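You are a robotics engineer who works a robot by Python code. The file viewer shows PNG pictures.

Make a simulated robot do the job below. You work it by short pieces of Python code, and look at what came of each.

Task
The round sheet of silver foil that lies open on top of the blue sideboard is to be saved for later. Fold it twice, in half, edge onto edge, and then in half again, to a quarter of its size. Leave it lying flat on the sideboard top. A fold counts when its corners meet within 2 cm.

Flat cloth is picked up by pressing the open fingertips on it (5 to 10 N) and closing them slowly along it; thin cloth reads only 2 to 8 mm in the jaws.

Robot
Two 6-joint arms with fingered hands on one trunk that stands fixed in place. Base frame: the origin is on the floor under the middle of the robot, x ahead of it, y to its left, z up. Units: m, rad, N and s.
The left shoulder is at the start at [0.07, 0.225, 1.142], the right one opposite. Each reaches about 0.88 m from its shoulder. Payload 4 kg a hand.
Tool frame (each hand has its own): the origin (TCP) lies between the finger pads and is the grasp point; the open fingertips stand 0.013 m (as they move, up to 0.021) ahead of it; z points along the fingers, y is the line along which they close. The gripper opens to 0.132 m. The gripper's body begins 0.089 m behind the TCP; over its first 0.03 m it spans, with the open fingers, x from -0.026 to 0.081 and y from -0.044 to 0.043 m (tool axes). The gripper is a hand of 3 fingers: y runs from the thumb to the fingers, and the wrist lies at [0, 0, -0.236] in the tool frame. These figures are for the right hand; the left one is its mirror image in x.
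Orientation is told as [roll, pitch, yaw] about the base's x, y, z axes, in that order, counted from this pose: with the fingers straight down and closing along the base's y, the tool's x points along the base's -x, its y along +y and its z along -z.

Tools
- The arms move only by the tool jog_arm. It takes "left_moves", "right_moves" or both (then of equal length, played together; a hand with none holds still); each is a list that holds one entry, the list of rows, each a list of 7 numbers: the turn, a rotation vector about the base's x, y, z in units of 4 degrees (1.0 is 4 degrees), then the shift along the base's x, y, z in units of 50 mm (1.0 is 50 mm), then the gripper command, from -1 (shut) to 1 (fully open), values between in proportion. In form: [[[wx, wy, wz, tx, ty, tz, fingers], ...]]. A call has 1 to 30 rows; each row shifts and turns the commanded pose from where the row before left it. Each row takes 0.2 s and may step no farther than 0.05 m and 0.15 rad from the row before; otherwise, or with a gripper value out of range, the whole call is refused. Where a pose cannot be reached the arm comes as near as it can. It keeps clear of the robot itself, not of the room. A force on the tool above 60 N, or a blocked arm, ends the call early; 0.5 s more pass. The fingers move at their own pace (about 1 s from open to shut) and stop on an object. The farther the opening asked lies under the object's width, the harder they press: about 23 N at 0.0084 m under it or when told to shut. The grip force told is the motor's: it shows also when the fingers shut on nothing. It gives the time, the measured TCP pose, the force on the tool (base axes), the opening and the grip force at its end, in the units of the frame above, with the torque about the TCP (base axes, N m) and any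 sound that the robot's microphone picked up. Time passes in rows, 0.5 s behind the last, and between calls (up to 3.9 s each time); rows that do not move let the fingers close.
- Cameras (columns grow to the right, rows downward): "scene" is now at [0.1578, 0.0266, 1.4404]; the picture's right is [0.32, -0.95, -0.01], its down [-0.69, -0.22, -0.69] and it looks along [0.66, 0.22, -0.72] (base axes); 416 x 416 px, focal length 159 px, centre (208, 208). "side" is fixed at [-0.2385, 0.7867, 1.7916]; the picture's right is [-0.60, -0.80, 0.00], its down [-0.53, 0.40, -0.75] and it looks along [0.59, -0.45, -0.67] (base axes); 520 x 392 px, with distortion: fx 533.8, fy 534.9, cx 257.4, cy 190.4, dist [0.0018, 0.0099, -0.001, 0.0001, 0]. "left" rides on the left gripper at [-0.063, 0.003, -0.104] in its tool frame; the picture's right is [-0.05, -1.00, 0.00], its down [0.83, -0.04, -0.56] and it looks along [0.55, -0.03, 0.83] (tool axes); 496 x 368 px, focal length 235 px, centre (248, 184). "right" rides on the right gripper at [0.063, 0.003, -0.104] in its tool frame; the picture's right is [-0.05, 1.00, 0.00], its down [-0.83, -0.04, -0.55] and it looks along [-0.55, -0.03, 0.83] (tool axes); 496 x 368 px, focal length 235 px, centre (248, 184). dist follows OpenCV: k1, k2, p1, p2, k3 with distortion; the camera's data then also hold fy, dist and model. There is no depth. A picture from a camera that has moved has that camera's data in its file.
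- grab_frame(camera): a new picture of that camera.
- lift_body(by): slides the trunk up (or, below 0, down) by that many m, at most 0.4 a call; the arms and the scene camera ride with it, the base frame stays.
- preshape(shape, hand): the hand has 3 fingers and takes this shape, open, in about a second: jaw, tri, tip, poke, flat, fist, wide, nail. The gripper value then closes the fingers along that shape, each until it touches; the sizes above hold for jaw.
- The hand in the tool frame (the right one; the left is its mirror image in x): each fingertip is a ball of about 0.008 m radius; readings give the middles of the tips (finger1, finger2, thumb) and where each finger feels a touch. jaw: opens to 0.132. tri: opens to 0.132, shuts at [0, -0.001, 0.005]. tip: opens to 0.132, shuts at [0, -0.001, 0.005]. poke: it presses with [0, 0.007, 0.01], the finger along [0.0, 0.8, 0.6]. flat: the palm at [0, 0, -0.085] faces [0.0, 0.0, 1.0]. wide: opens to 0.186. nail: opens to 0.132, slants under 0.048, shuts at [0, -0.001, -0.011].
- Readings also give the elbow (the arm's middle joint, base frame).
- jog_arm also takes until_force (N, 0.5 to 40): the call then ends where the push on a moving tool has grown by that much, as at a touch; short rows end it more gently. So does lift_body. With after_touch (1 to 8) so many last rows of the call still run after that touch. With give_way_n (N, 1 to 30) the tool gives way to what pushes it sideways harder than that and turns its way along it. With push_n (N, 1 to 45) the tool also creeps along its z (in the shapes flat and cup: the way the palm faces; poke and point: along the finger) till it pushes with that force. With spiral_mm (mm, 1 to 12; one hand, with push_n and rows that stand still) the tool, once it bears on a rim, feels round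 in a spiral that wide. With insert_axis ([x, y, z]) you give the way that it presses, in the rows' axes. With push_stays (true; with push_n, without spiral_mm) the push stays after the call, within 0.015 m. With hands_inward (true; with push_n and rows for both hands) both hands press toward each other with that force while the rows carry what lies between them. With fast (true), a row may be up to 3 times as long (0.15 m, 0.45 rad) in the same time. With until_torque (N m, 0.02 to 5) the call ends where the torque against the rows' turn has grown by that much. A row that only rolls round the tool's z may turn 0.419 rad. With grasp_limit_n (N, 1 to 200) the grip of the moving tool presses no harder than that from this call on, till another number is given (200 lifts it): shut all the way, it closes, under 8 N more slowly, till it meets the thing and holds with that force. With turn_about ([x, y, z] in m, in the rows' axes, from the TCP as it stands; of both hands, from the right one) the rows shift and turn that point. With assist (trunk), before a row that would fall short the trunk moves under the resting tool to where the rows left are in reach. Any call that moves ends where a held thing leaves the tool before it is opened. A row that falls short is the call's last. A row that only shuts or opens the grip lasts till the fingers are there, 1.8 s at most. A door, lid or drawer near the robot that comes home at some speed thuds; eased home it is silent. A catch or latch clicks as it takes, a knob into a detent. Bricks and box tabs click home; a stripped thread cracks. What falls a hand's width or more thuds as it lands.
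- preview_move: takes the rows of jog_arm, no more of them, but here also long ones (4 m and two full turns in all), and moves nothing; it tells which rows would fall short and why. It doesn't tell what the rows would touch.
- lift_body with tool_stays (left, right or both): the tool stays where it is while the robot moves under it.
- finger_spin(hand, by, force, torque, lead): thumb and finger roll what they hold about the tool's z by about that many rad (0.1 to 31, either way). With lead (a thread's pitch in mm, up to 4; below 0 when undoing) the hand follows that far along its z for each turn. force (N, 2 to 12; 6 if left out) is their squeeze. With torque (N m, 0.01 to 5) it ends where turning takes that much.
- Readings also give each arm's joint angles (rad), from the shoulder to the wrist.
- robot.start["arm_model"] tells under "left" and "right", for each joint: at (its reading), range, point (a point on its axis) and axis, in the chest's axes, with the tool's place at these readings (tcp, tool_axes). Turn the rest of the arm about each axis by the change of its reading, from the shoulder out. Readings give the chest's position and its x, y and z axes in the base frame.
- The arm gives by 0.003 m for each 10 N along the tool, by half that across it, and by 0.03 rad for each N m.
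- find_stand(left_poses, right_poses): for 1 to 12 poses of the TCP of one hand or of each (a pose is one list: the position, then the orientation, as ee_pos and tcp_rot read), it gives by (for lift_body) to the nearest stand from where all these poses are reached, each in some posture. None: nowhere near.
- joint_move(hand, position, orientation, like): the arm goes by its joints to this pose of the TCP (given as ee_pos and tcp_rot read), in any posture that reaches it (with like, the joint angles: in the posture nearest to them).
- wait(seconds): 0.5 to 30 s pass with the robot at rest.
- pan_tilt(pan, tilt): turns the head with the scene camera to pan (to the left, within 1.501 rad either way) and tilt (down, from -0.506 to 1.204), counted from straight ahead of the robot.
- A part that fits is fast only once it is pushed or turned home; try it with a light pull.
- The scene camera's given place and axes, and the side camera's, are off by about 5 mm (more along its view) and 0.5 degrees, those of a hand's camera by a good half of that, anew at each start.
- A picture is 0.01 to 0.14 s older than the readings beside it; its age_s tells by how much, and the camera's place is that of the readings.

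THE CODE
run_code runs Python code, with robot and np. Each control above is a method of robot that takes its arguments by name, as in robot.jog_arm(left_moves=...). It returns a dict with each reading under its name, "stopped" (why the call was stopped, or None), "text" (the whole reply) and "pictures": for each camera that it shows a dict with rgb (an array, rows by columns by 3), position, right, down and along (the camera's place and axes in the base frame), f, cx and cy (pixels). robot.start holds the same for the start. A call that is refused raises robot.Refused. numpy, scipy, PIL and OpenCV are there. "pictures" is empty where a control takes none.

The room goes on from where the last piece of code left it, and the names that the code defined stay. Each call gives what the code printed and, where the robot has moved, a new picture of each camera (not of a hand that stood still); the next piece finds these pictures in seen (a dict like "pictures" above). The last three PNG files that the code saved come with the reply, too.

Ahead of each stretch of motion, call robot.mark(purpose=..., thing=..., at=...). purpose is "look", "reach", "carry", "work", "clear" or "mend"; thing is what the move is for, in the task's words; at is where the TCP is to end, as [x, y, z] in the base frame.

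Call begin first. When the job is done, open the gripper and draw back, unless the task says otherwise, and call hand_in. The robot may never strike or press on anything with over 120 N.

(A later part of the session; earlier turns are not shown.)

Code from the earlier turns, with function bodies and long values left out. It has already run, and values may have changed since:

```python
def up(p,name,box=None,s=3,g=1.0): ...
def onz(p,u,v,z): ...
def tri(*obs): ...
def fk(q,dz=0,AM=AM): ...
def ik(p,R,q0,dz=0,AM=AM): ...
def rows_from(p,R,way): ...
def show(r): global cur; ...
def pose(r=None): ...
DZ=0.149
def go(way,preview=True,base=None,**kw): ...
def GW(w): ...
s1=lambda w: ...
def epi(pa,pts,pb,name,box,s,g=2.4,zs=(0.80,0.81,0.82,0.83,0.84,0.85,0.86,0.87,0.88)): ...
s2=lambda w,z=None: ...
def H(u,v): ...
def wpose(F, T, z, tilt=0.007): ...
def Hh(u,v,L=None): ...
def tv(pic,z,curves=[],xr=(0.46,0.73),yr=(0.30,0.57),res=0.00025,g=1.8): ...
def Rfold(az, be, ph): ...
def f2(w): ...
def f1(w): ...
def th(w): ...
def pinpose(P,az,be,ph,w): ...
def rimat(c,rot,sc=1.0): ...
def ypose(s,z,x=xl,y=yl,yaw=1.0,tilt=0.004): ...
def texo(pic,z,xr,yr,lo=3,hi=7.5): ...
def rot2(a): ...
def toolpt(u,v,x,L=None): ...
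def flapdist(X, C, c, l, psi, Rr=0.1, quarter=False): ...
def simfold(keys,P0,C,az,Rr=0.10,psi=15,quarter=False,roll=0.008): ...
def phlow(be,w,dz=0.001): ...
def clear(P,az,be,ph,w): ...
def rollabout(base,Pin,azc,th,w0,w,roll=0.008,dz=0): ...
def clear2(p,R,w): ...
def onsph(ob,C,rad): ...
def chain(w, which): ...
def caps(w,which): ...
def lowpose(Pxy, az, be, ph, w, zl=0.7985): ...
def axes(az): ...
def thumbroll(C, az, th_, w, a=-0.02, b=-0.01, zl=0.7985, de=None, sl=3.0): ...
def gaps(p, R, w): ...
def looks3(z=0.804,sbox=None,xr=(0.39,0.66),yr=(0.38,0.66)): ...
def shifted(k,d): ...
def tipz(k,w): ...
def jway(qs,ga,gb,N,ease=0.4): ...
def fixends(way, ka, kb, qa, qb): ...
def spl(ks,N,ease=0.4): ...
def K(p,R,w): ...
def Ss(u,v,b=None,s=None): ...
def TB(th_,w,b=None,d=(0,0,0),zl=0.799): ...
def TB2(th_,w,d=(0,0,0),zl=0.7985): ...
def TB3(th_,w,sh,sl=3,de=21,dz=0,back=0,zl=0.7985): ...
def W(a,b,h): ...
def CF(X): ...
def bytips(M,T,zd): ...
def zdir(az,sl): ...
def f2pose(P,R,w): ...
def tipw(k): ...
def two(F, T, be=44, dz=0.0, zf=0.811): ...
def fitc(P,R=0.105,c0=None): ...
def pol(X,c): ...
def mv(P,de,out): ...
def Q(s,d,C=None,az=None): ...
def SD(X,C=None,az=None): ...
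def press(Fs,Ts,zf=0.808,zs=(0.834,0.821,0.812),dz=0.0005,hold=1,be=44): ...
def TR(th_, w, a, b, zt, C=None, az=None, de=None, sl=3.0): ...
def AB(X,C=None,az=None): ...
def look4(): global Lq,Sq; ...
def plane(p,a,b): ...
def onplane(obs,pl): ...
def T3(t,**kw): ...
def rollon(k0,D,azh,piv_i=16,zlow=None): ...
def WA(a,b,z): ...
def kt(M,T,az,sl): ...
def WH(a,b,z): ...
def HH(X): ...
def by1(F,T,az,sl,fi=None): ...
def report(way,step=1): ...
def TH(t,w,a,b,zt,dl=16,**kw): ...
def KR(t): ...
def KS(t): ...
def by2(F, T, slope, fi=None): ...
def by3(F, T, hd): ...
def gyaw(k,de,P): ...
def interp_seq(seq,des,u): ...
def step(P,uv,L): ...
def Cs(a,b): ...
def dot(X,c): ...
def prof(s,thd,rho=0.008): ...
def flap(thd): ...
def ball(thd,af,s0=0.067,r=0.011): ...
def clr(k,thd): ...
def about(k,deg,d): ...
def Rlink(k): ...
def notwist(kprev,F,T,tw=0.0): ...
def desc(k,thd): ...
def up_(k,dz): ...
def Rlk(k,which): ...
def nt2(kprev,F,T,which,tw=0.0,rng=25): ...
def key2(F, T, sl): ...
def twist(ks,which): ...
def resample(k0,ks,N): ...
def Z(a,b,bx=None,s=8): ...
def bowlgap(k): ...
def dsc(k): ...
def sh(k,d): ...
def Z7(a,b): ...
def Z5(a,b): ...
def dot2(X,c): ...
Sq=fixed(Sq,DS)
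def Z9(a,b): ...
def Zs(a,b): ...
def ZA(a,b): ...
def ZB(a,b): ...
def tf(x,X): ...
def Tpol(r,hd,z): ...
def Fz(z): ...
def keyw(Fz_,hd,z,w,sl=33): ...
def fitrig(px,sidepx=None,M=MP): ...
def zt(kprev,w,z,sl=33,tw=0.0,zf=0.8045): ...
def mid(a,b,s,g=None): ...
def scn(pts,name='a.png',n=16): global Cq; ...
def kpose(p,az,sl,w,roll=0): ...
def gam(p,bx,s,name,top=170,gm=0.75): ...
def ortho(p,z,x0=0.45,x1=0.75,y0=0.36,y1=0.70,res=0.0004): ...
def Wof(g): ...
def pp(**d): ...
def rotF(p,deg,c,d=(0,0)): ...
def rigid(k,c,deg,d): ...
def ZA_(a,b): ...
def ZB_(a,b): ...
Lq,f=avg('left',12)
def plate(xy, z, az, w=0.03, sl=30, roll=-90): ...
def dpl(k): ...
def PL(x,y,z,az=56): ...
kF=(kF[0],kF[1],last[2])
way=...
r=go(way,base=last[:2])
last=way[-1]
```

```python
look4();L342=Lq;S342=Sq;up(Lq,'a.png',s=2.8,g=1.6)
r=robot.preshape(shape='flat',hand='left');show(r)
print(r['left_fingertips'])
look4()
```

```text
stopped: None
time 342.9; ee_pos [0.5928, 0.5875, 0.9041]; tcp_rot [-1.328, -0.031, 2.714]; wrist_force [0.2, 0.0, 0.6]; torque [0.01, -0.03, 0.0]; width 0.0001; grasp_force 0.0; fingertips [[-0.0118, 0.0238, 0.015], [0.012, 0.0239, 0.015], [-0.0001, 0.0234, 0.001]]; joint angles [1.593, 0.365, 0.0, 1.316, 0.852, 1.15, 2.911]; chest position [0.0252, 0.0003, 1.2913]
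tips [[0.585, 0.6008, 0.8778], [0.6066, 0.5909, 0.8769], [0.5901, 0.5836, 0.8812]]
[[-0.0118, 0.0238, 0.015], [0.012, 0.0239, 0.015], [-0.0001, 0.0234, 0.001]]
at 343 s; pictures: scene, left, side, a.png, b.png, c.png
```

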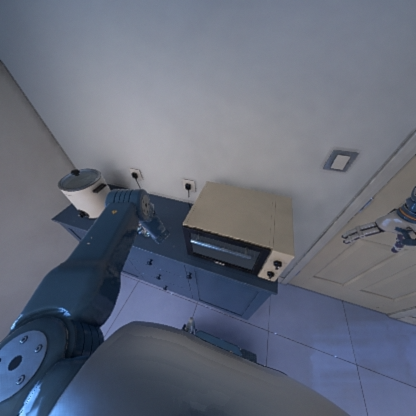

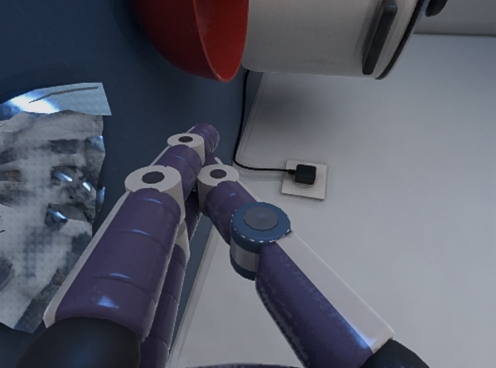

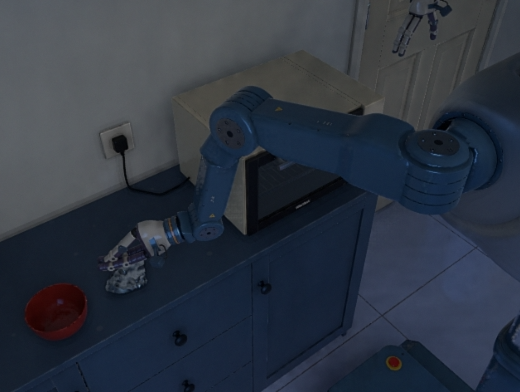

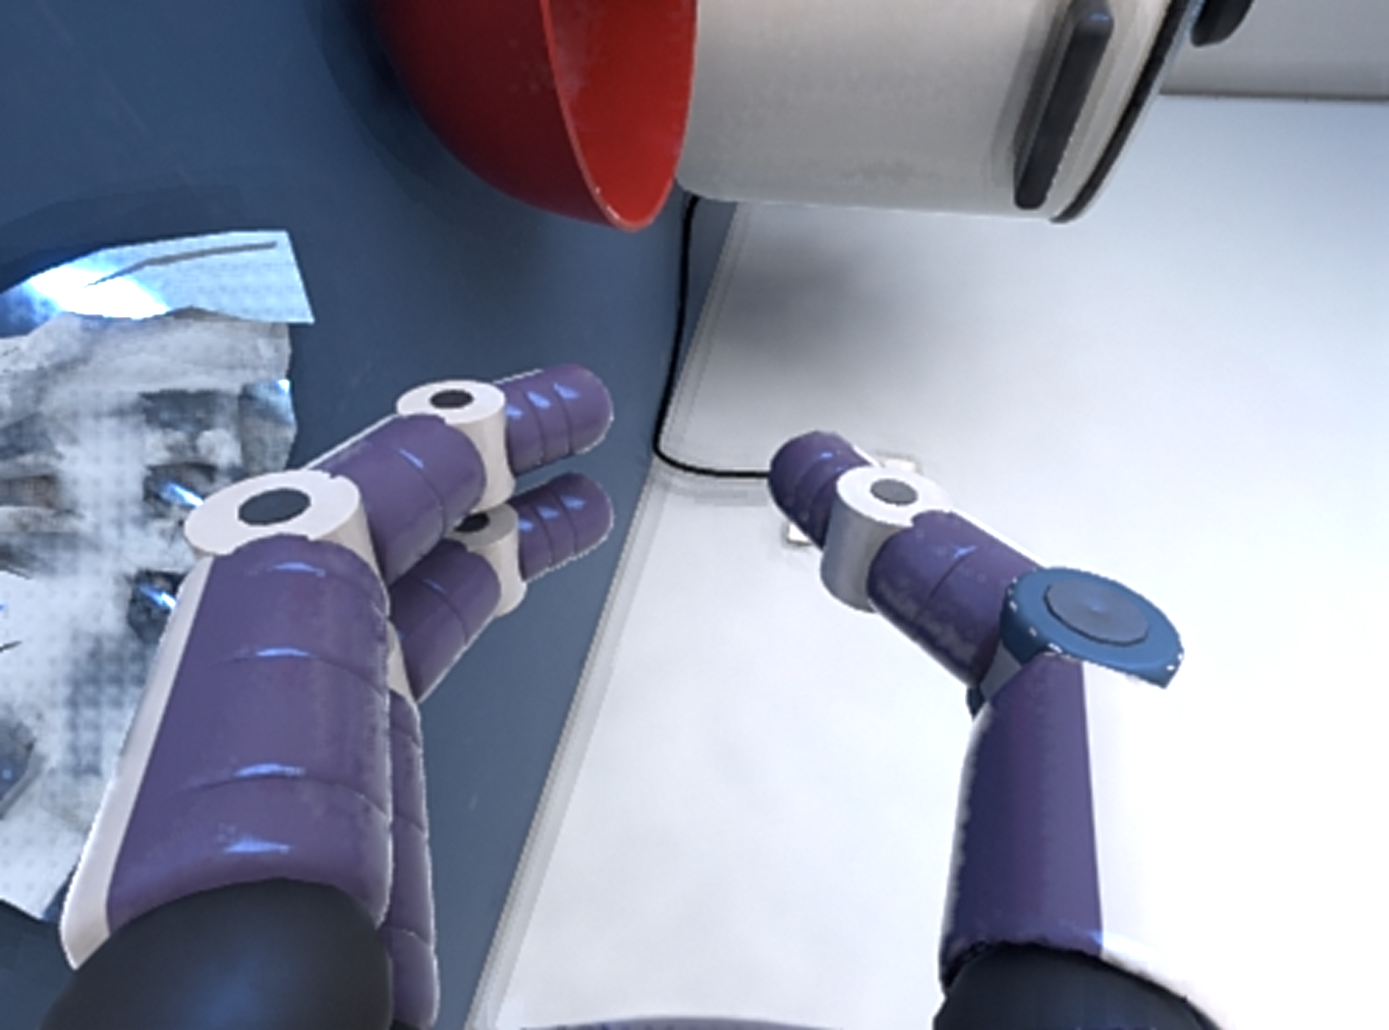

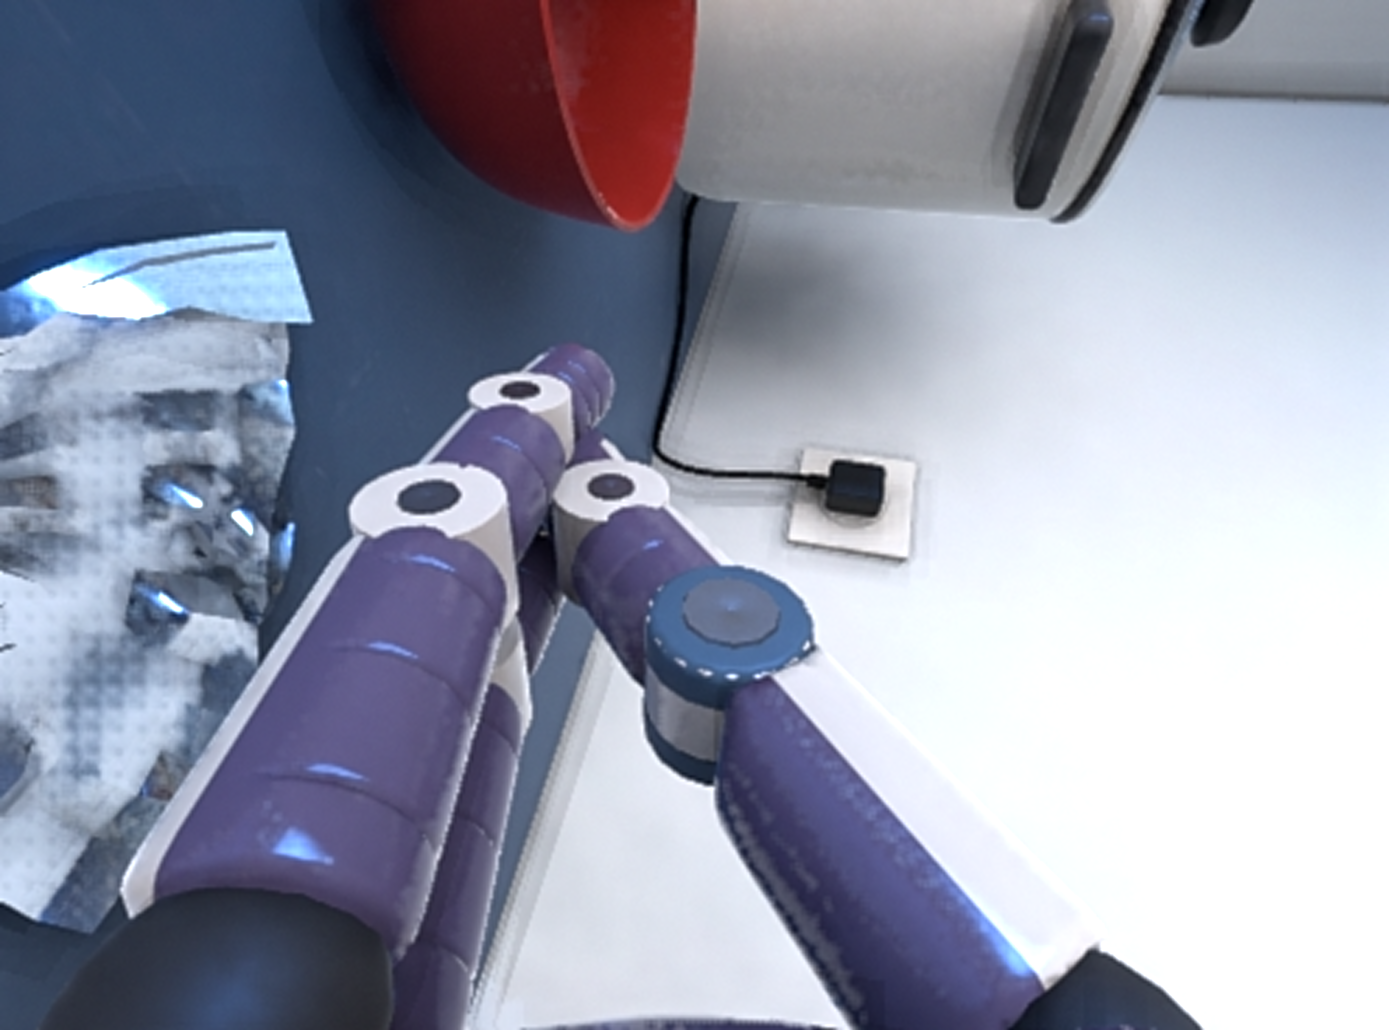

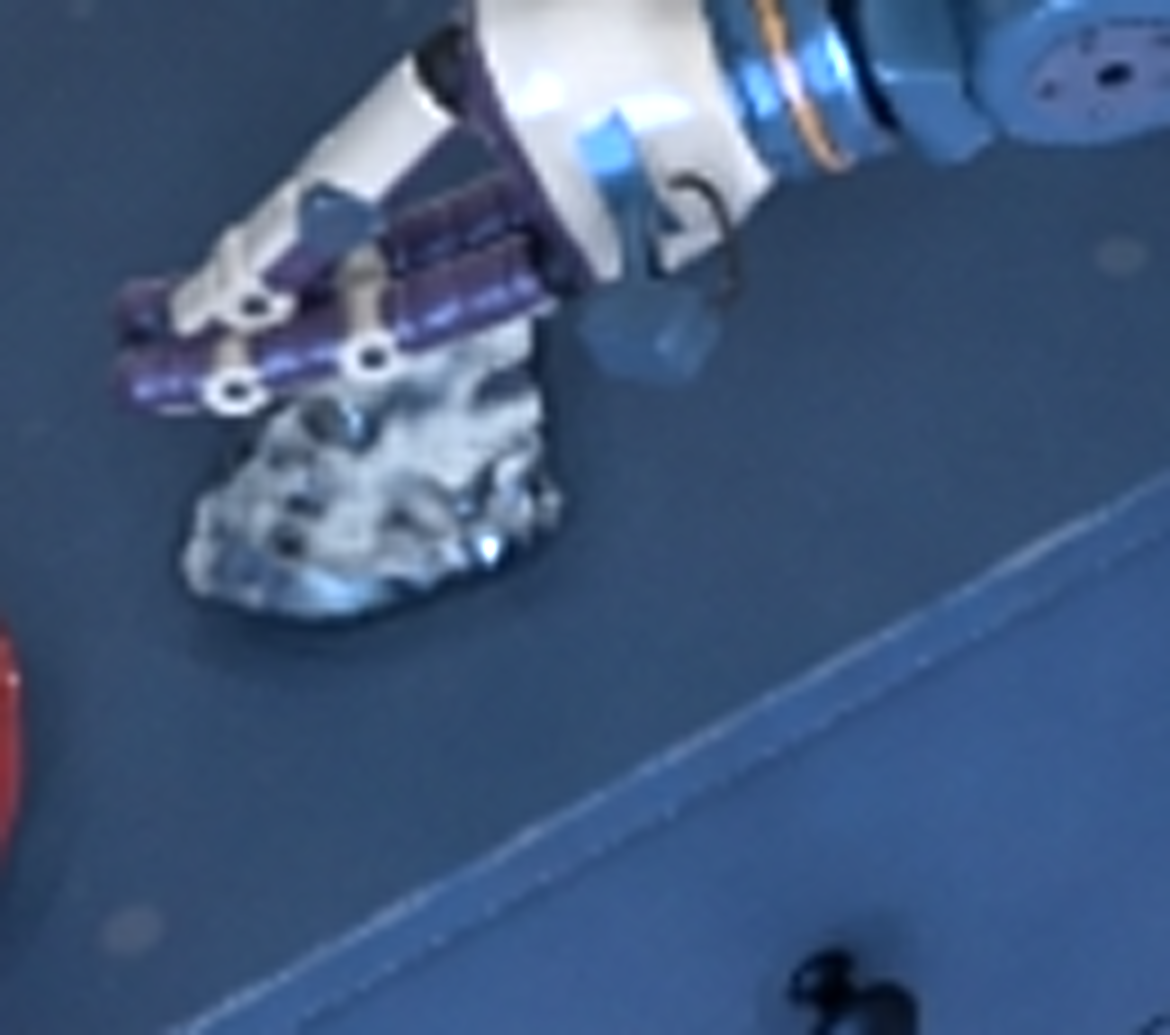

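```python
L343=Lq;S343=Sq
for n,o in dict(C2=(Hh(313,322),Ss(205,497)),C2b=(Hh(313,322),Ss(185,560)),Cb=(Hh(287,232),Ss(190,585)),Cb2=(Hh(287,232),Ss(185,560)),arc=(Hh(293,430),Ss(240,450)),H=(Hh(40,918),Ss(530,345))).items():
    X,e=tri(*o);print(n,X.round(3),np.round(e,4))
for n,(u,v) in dict(apex=(560,510),midcrease=(350,615),H=(530,345)).items():
    print(n,[onz(*Ss(u,v),z).round(3).tolist() for z in (0.81,0.825)])
def FL(x,y,z,az=68,sl=10,roll=-88.5):
    # flat hand: x,y = middle between the fingertips, z = underside of the tips
    k=kpose((0,0,0),az,sl,0.03,roll);m=np.array([0,0.024,0.015])
    return (np.array([x,y,z+0.008])-k[1]@m,k[1],1.0)
def dfl(k):
    for x in (-0.012,0.012):
        c=np.array([(x,0.024,0.015,0.008),(x,0.025,-0.008,0.0095),(x,0.0265,-0.041,0.0105),(x,0.028,-0.1,0.011),(x,0.046,-0.089,0)]);X=k[0]+c[:,:3]@k[1].T;X[:,2]-=c[:,3];print(X.round(3).tolist())
    q,e=ik(k[0],k[1],np.array([1.6,0.5,0,1.3,0.5,0.8,2.8]),DZ);print(q.round(2),round(e,4),gaps(k[0],k[1],0.03)[0][3:],gaps(k[0],k[1],0.03)[1],bowlgap((k[0],k[1],GW(0.03))))
dfl(FL(0.583,0.600,0.803))
```

```text
C2 [0.577 0.597 0.833] [0.0072 0.0072]
C2b [0.582 0.606 0.817] [0.0016 0.0016]
Cb [0.565 0.61  0.824] [0.0044 0.0044]
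Cb2 [0.565 0.608 0.829] [0.0073 0.0073]
arc [0.592 0.582 0.826] [0.0065 0.0065]
H [0.581 0.505 0.838] [0.0043 0.0043]
apex [[0.547, 0.521, 0.81], [0.535, 0.525, 0.825]]
midcrease [[0.549, 0.579, 0.81], [0.537, 0.582, 0.825]]
H [[0.601, 0.501, 0.81], [0.588, 0.505, 0.825]]
[[0.572, 0.605, 0.803], [0.563, 0.583, 0.805], [0.551, 0.553, 0.808], [0.529, 0.499, 0.816], [0.532, 0.506, 0.808]]
[[0.594, 0.595, 0.803], [0.586, 0.574, 0.804], [0.573, 0.544, 0.807], [0.551, 0.49, 0.816], [0.554, 0.497, 0.807]]
[1.3  0.29 0.   1.   0.98 1.16 2.92] 0.0 [0.009, 0.02, 0.017] 0.057 0.046
at 343 s; pictures: none, as the robot has not moved
```

```python
last=(last[0],last[1],1.0)
kk=FL(0.581,0.601,0.803)
robot.mark(purpose="work",thing="press the folded foil flat along its crease",at=kk[0].tolist())
k1=FL(0.581,0.601,0.842)
way=[mid(last,k1,s) for s in (0.15,0.45,0.75,1)]+[FL(0.581,0.601,z) for z in (0.835,0.829,0.824,0.819)]
r=go(way,base=last[:2]);last=way[-1]
look4()
```

```text
stopped: None
time 345.0; ee_pos [0.5795, 0.5883, 0.853]; tcp_rot [-1.4, -0.023, 2.756]; wrist_force [0.4, 0.3, 0.0]; torque [0.0, -0.01, 0.01]; width 0.0001; grasp_force 0.0; fingertips [[-0.0118, 0.0238, 0.015], [0.0125, 0.0254, 0.016], [-0.0001, 0.0234, 0.001]]; joint angles [1.361, 0.302, 0.0, 1.082, 0.953, 1.183, 2.937]; chest position [0.0252, 0.0002, 1.2913]
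tips [[0.5721, 0.6029, 0.8273], [0.5948, 0.5944, 0.825], [0.5778, 0.5858, 0.8298]]
  > left joints allow a turn about the tool's z of: [5.76, 0.0]
at 345 s; pictures: scene, left, side, b.png, c.png
```

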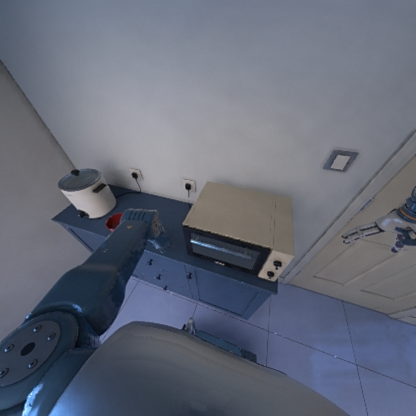

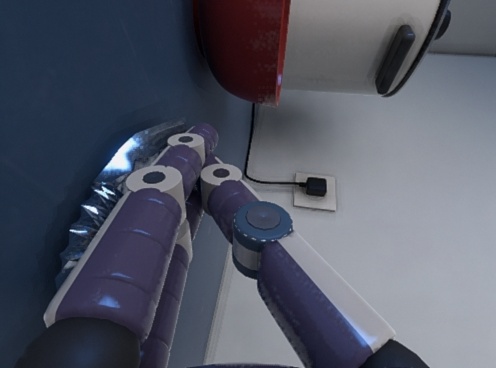

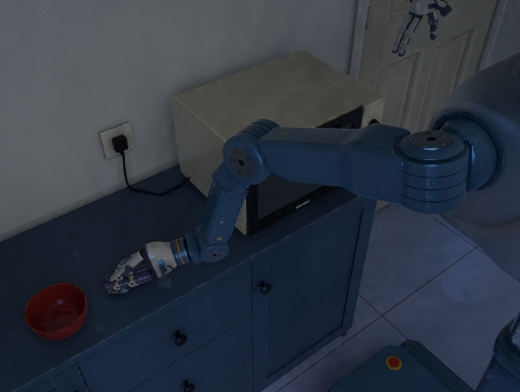

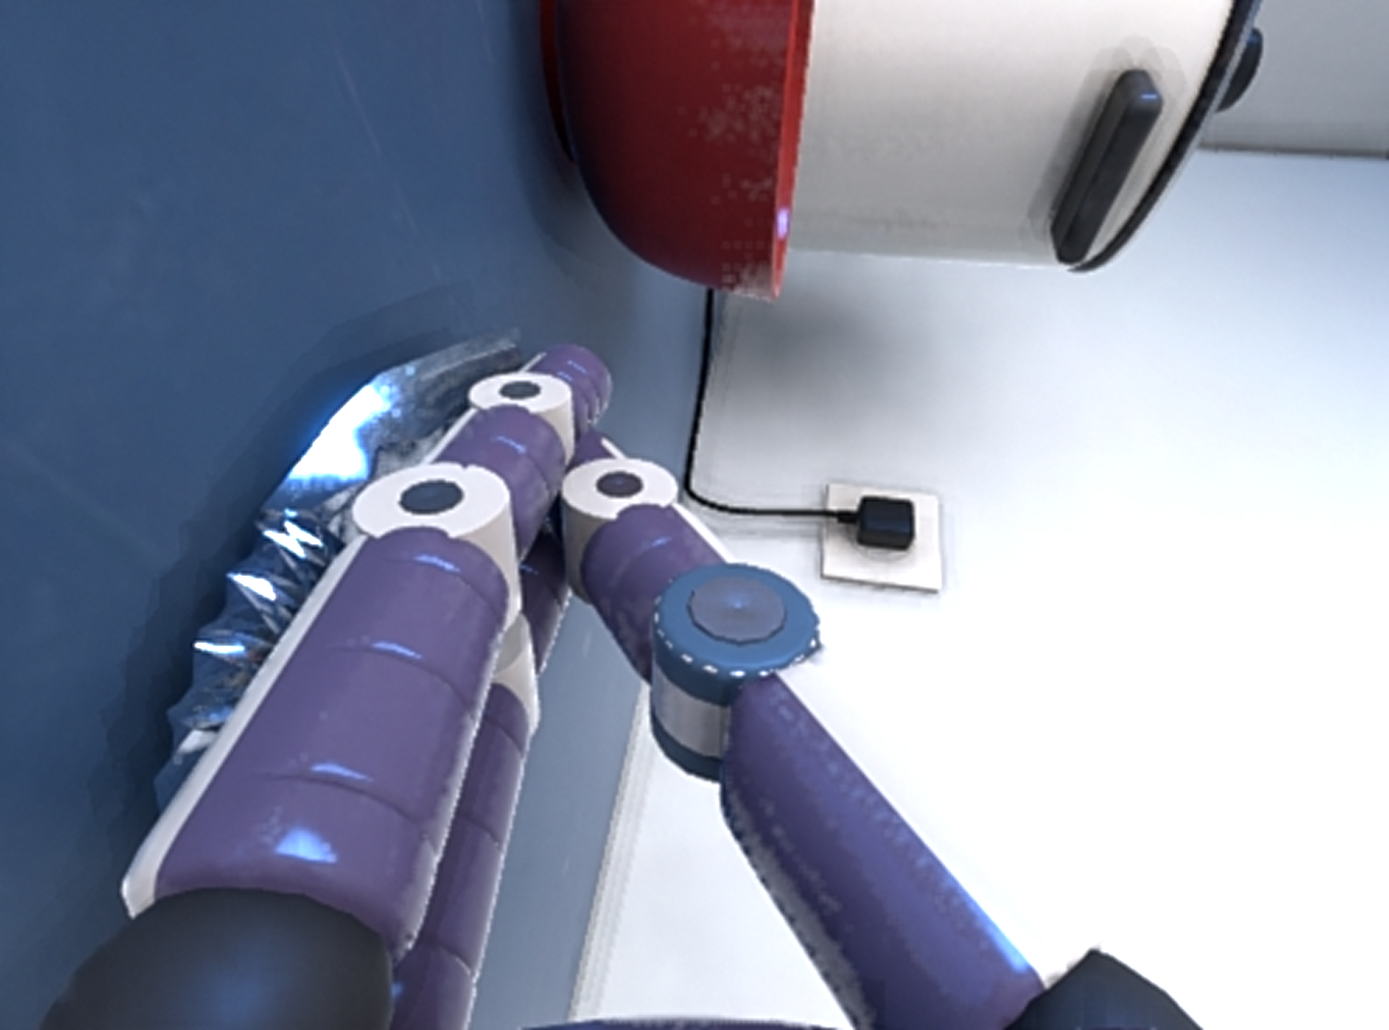

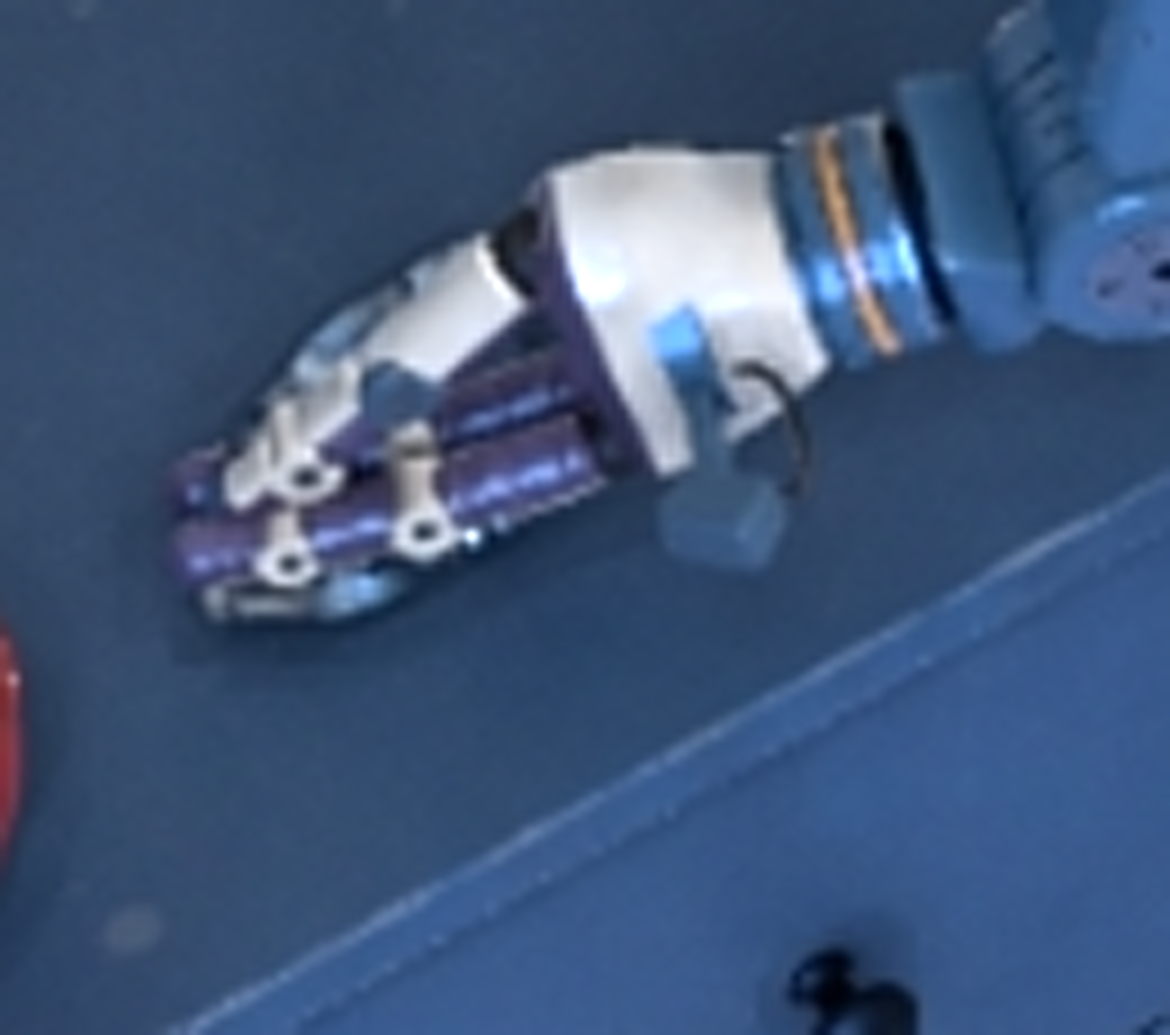

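```python
way=[FL(0.581,0.601,z) for z in (0.816,0.813,0.810,0.808,0.806,0.804,0.8025,0.801,0.800,0.800)]
r=go(way,base=last[:2],until_force=5);last=way[-1] if not r['stopped'] else (*pose(),1.0)
print(r['text'][-500:])
look4()
```

```text
stopped: None
time 347.5; ee_pos [0.5772, 0.5893, 0.8338]; tcp_rot [-1.399, -0.023, 2.756]; wrist_force [0.1, -0.2, 0.6]; torque [-0.02, 0.01, 0.0]; width 0.0001; grasp_force 0.0; fingertips [[-0.0122, 0.0184, 0.016], [0.0119, 0.0216, 0.0158], [0.0, 0.0214, 0.0021]]; joint angles [1.286, 0.288, 0.0, 0.984, 0.983, 1.157, 2.922]; chest position [0.0251, 0.0002, 1.2913]
tips [[0.5702, 0.6058, 0.8132], [0.5922, 0.596, 0.8095], [0.5761, 0.588, 0.8124]]
  > left joints allow a turn about the tool's z of: [5.76, -0.175]
force: 0.2
right_shape: jaw
right_fingertips: [[0.0118, 0.0745, 0.0047], [-0.0119, 0.0743, 0.0055], [-0.0003, -0.0743, 0.0034]]
right_joint angles: [2.279, 0.429, 0.0, 1.168, -0.3, -1.063, -1.775]
right_elbow: [0.3119, -0.3591, 1.4606]
left joints allow a turn about the tool's z of: [5.76, -0.175]
trunk travel left (down, up): [-0.825, 0.015]
chest position: [0.0251, 0.0002, 1.2913]
chest axes: [[0.9998, 0.0, -0.0192], [0.0, 1.0, 0.0001], [0.0192, -0.0001, 0.9998]]
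head pan, tilt: [0.323, 0.787]
at 348 s; pictures: scene, left, side, b.png, c.png
```

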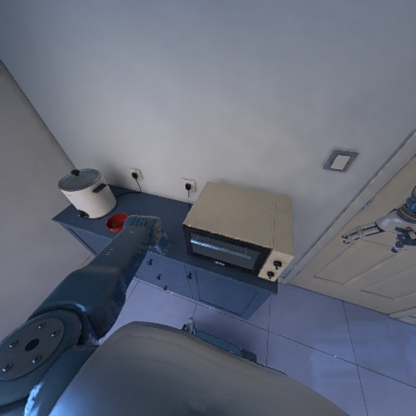

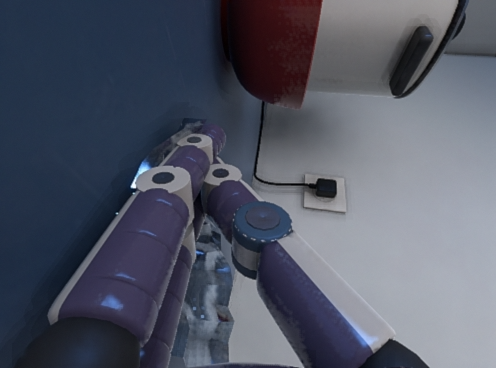

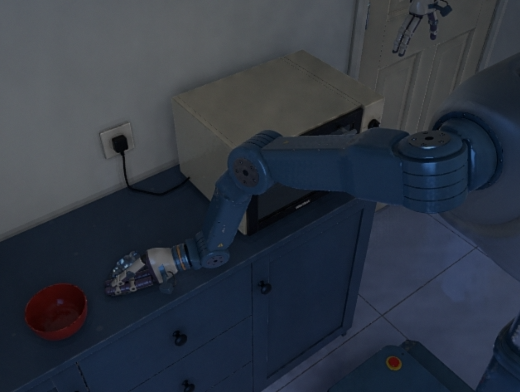

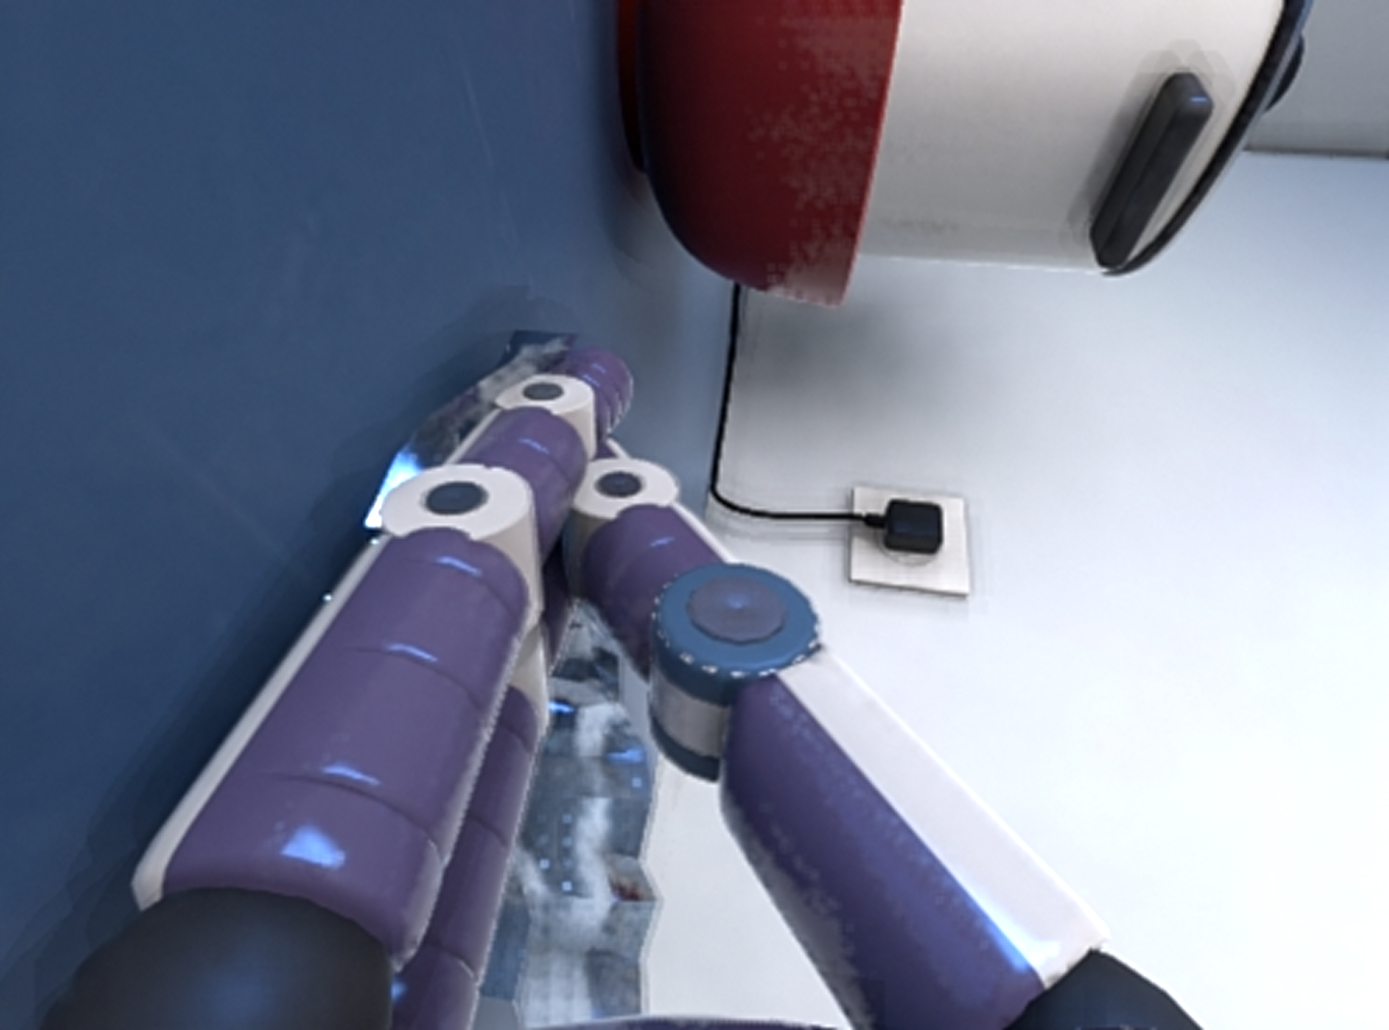

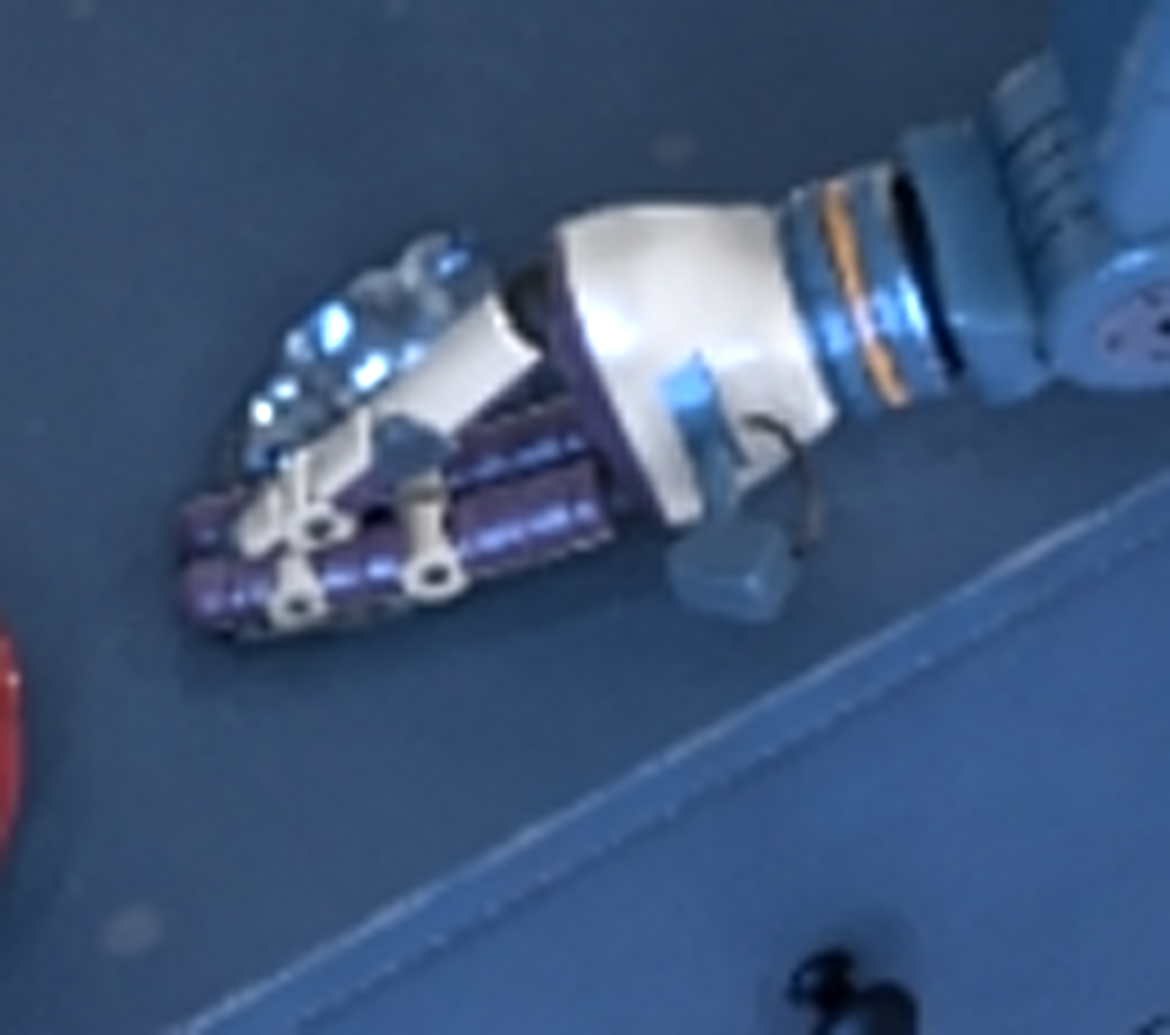

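```python
kk=FL(0.599,0.588,0.801);dfl(kk)
q,e=ik(kk[0],kk[1],np.array([1.3,0.3,0,1.0,0.9,1.1,2.9]),DZ);print(fk(q,DZ)[2].round(3) if hasattr(fk(q,DZ)[2],'round') else fk(q,DZ)[2])
robot.mark(purpose="work",thing="press the middle of the folded foil flat",at=kk[0].tolist())
way=[FL(0.581,0.601,z) for z in (0.803,0.807,0.812,0.818,0.824,0.830,0.835)]
r=go(way,base=last[:2]);last=way[-1]
look4()
```

```text
[[0.588, 0.593, 0.801], [0.579, 0.571, 0.803], [0.567, 0.541, 0.806], [0.545, 0.487, 0.814], [0.548, 0.494, 0.806]]
[[0.61, 0.583, 0.801], [0.602, 0.562, 0.802], [0.589, 0.532, 0.805], [0.567, 0.478, 0.814], [0.57, 0.485, 0.805]]
[1.28 0.26 0.   0.92 1.03 1.14 2.86] 0.0 [0.007, 0.018, 0.015] 0.044 0.061
[array([0.09611693, 0.1555    , 1.29022177]), array([0.09611693, 0.2255    , 1.29022177]), array([0.18498196, 0.25002818, 1.26099257]), array([0.38311963, 0.30741205, 1.16438406]), array([0.44201412, 0.32904863, 1.07898882]), array([0.5083199 , 0.36220905, 0.87625789]), array([0.5286371 , 0.41237178, 0.86675515])]
stopped: None
time 349.9; ee_pos [0.576, 0.59, 0.8695]; tcp_rot [-1.399, -0.023, 2.757]; wrist_force [0.1, -0.6, 0.4]; torque [0.04, -0.01, 0.05]; width 0.0001; grasp_force 0.1; fingertips [[-0.0119, 0.0209, 0.0159], [0.0121, 0.0247, 0.0153], [-0.0002, 0.0234, 0.0012]]; joint angles [1.421, 0.316, 0.0, 1.161, 0.929, 1.204, 2.95]; chest position [0.0252, 0.0002, 1.2913]
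tips [[0.569, 0.6059, 0.8465], [0.5907, 0.5958, 0.8423], [0.5743, 0.5877, 0.8463]]
  > left joints allow a turn about the tool's z of: [5.76, 0.0]
at 350 s; pictures: scene, left, side, b.png, c.png
```

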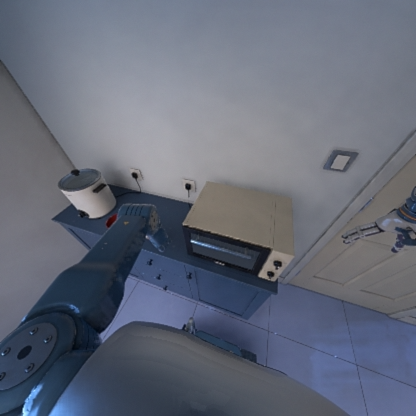

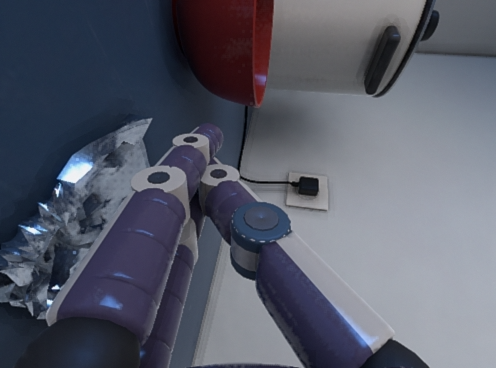

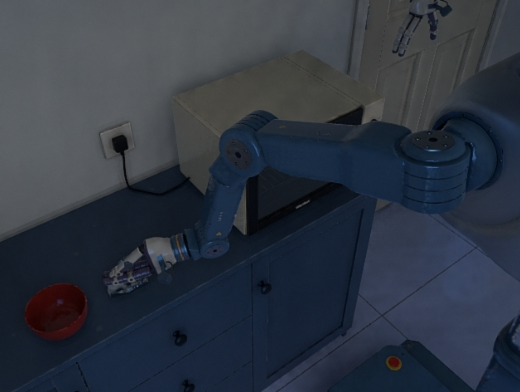

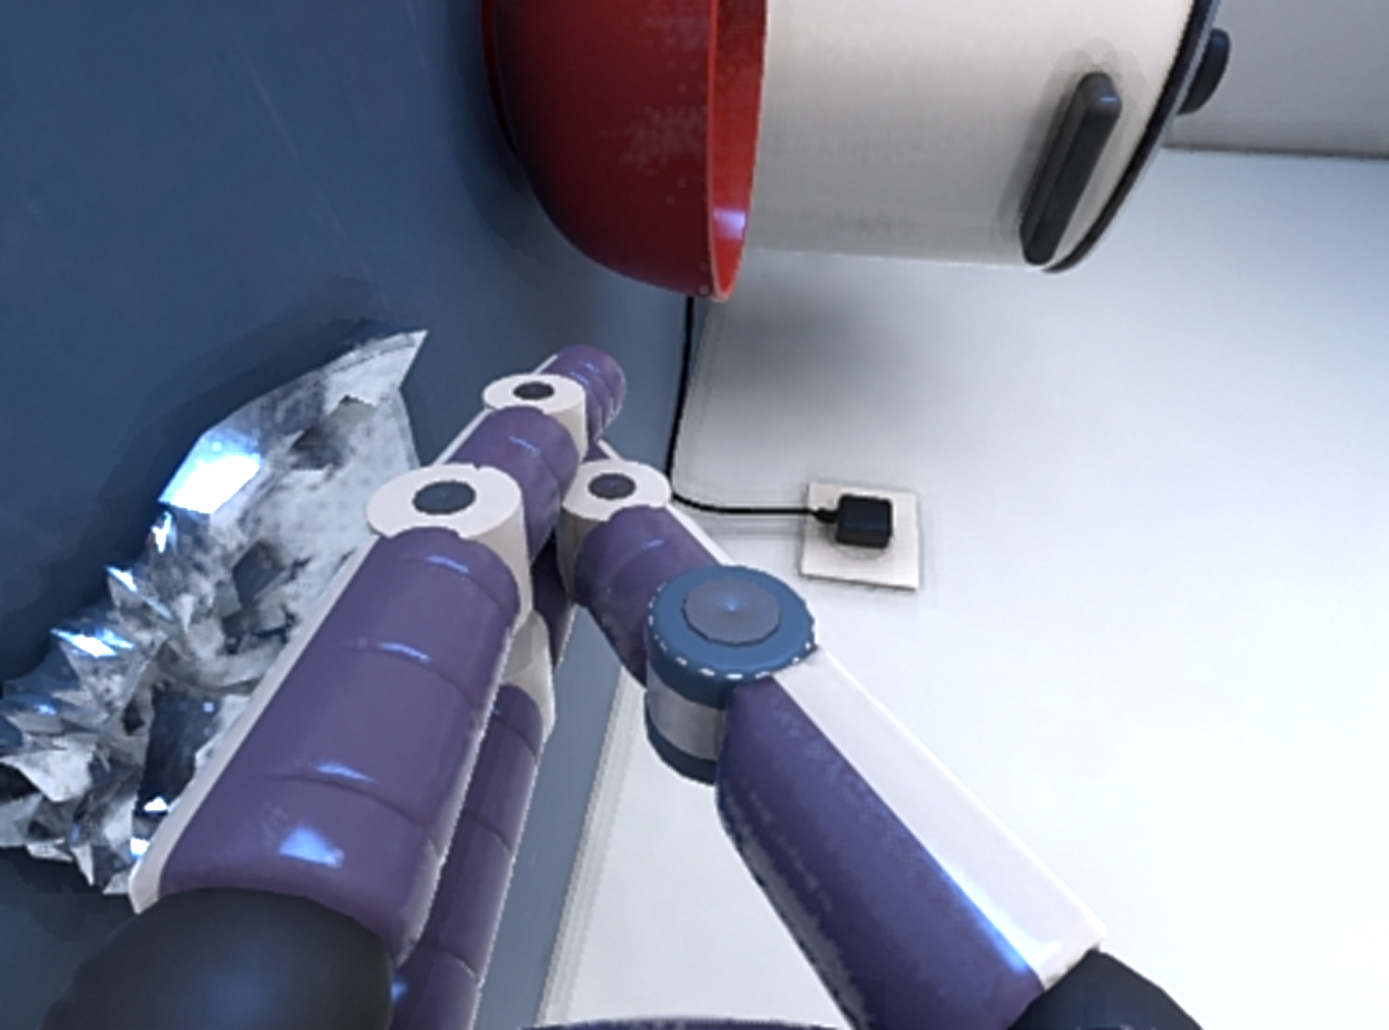

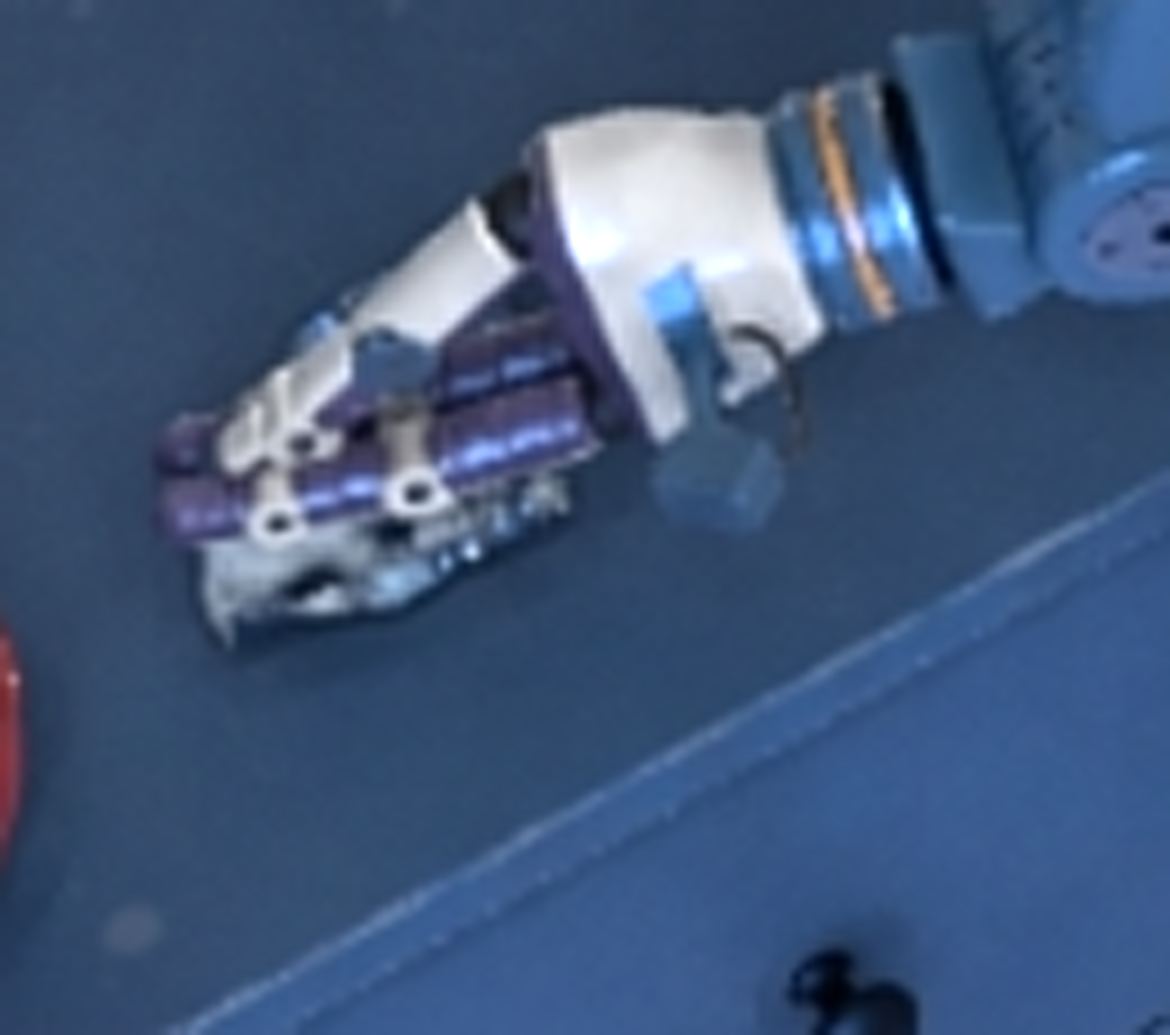

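```python
L350=Lq;S350=Sq
way=[FL(0.586,0.599,0.841),FL(0.594,0.595,0.843),FL(0.600,0.592,0.840)]+[FL(0.601,0.592,z) for z in (0.834,0.828,0.822,0.817,0.812,0.808,0.805,0.802,0.800,0.799)]
r=go(way,base=last[:2],until_force=5);last=way[-1] if not r['stopped'] else (*pose(),1.0)
look4()
```

```text
stopped: None
time 353.5; ee_pos [0.5962, 0.5797, 0.8341]; tcp_rot [-1.399, -0.021, 2.754]; wrist_force [0.0, -0.7, 3.9]; torque [-0.1, -0.02, -0.01]; width 0.0001; grasp_force 0.1; fingertips [[-0.0119, 0.0209, 0.0159], [0.0121, 0.0215, 0.0159], [-0.0002, 0.0234, 0.0012]]; joint angles [1.253, 0.258, 0.0, 0.88, 1.044, 1.127, 2.848]; chest position [0.0237, -0.0008, 1.291]
tips [[0.5893, 0.5956, 0.811], [0.6115, 0.5864, 0.8099], [0.5945, 0.5774, 0.8108]]
  > left joints allow a turn about the tool's z of: [5.76, -0.175]
at 354 s; pictures: scene, left, side, b.png, c.png
```

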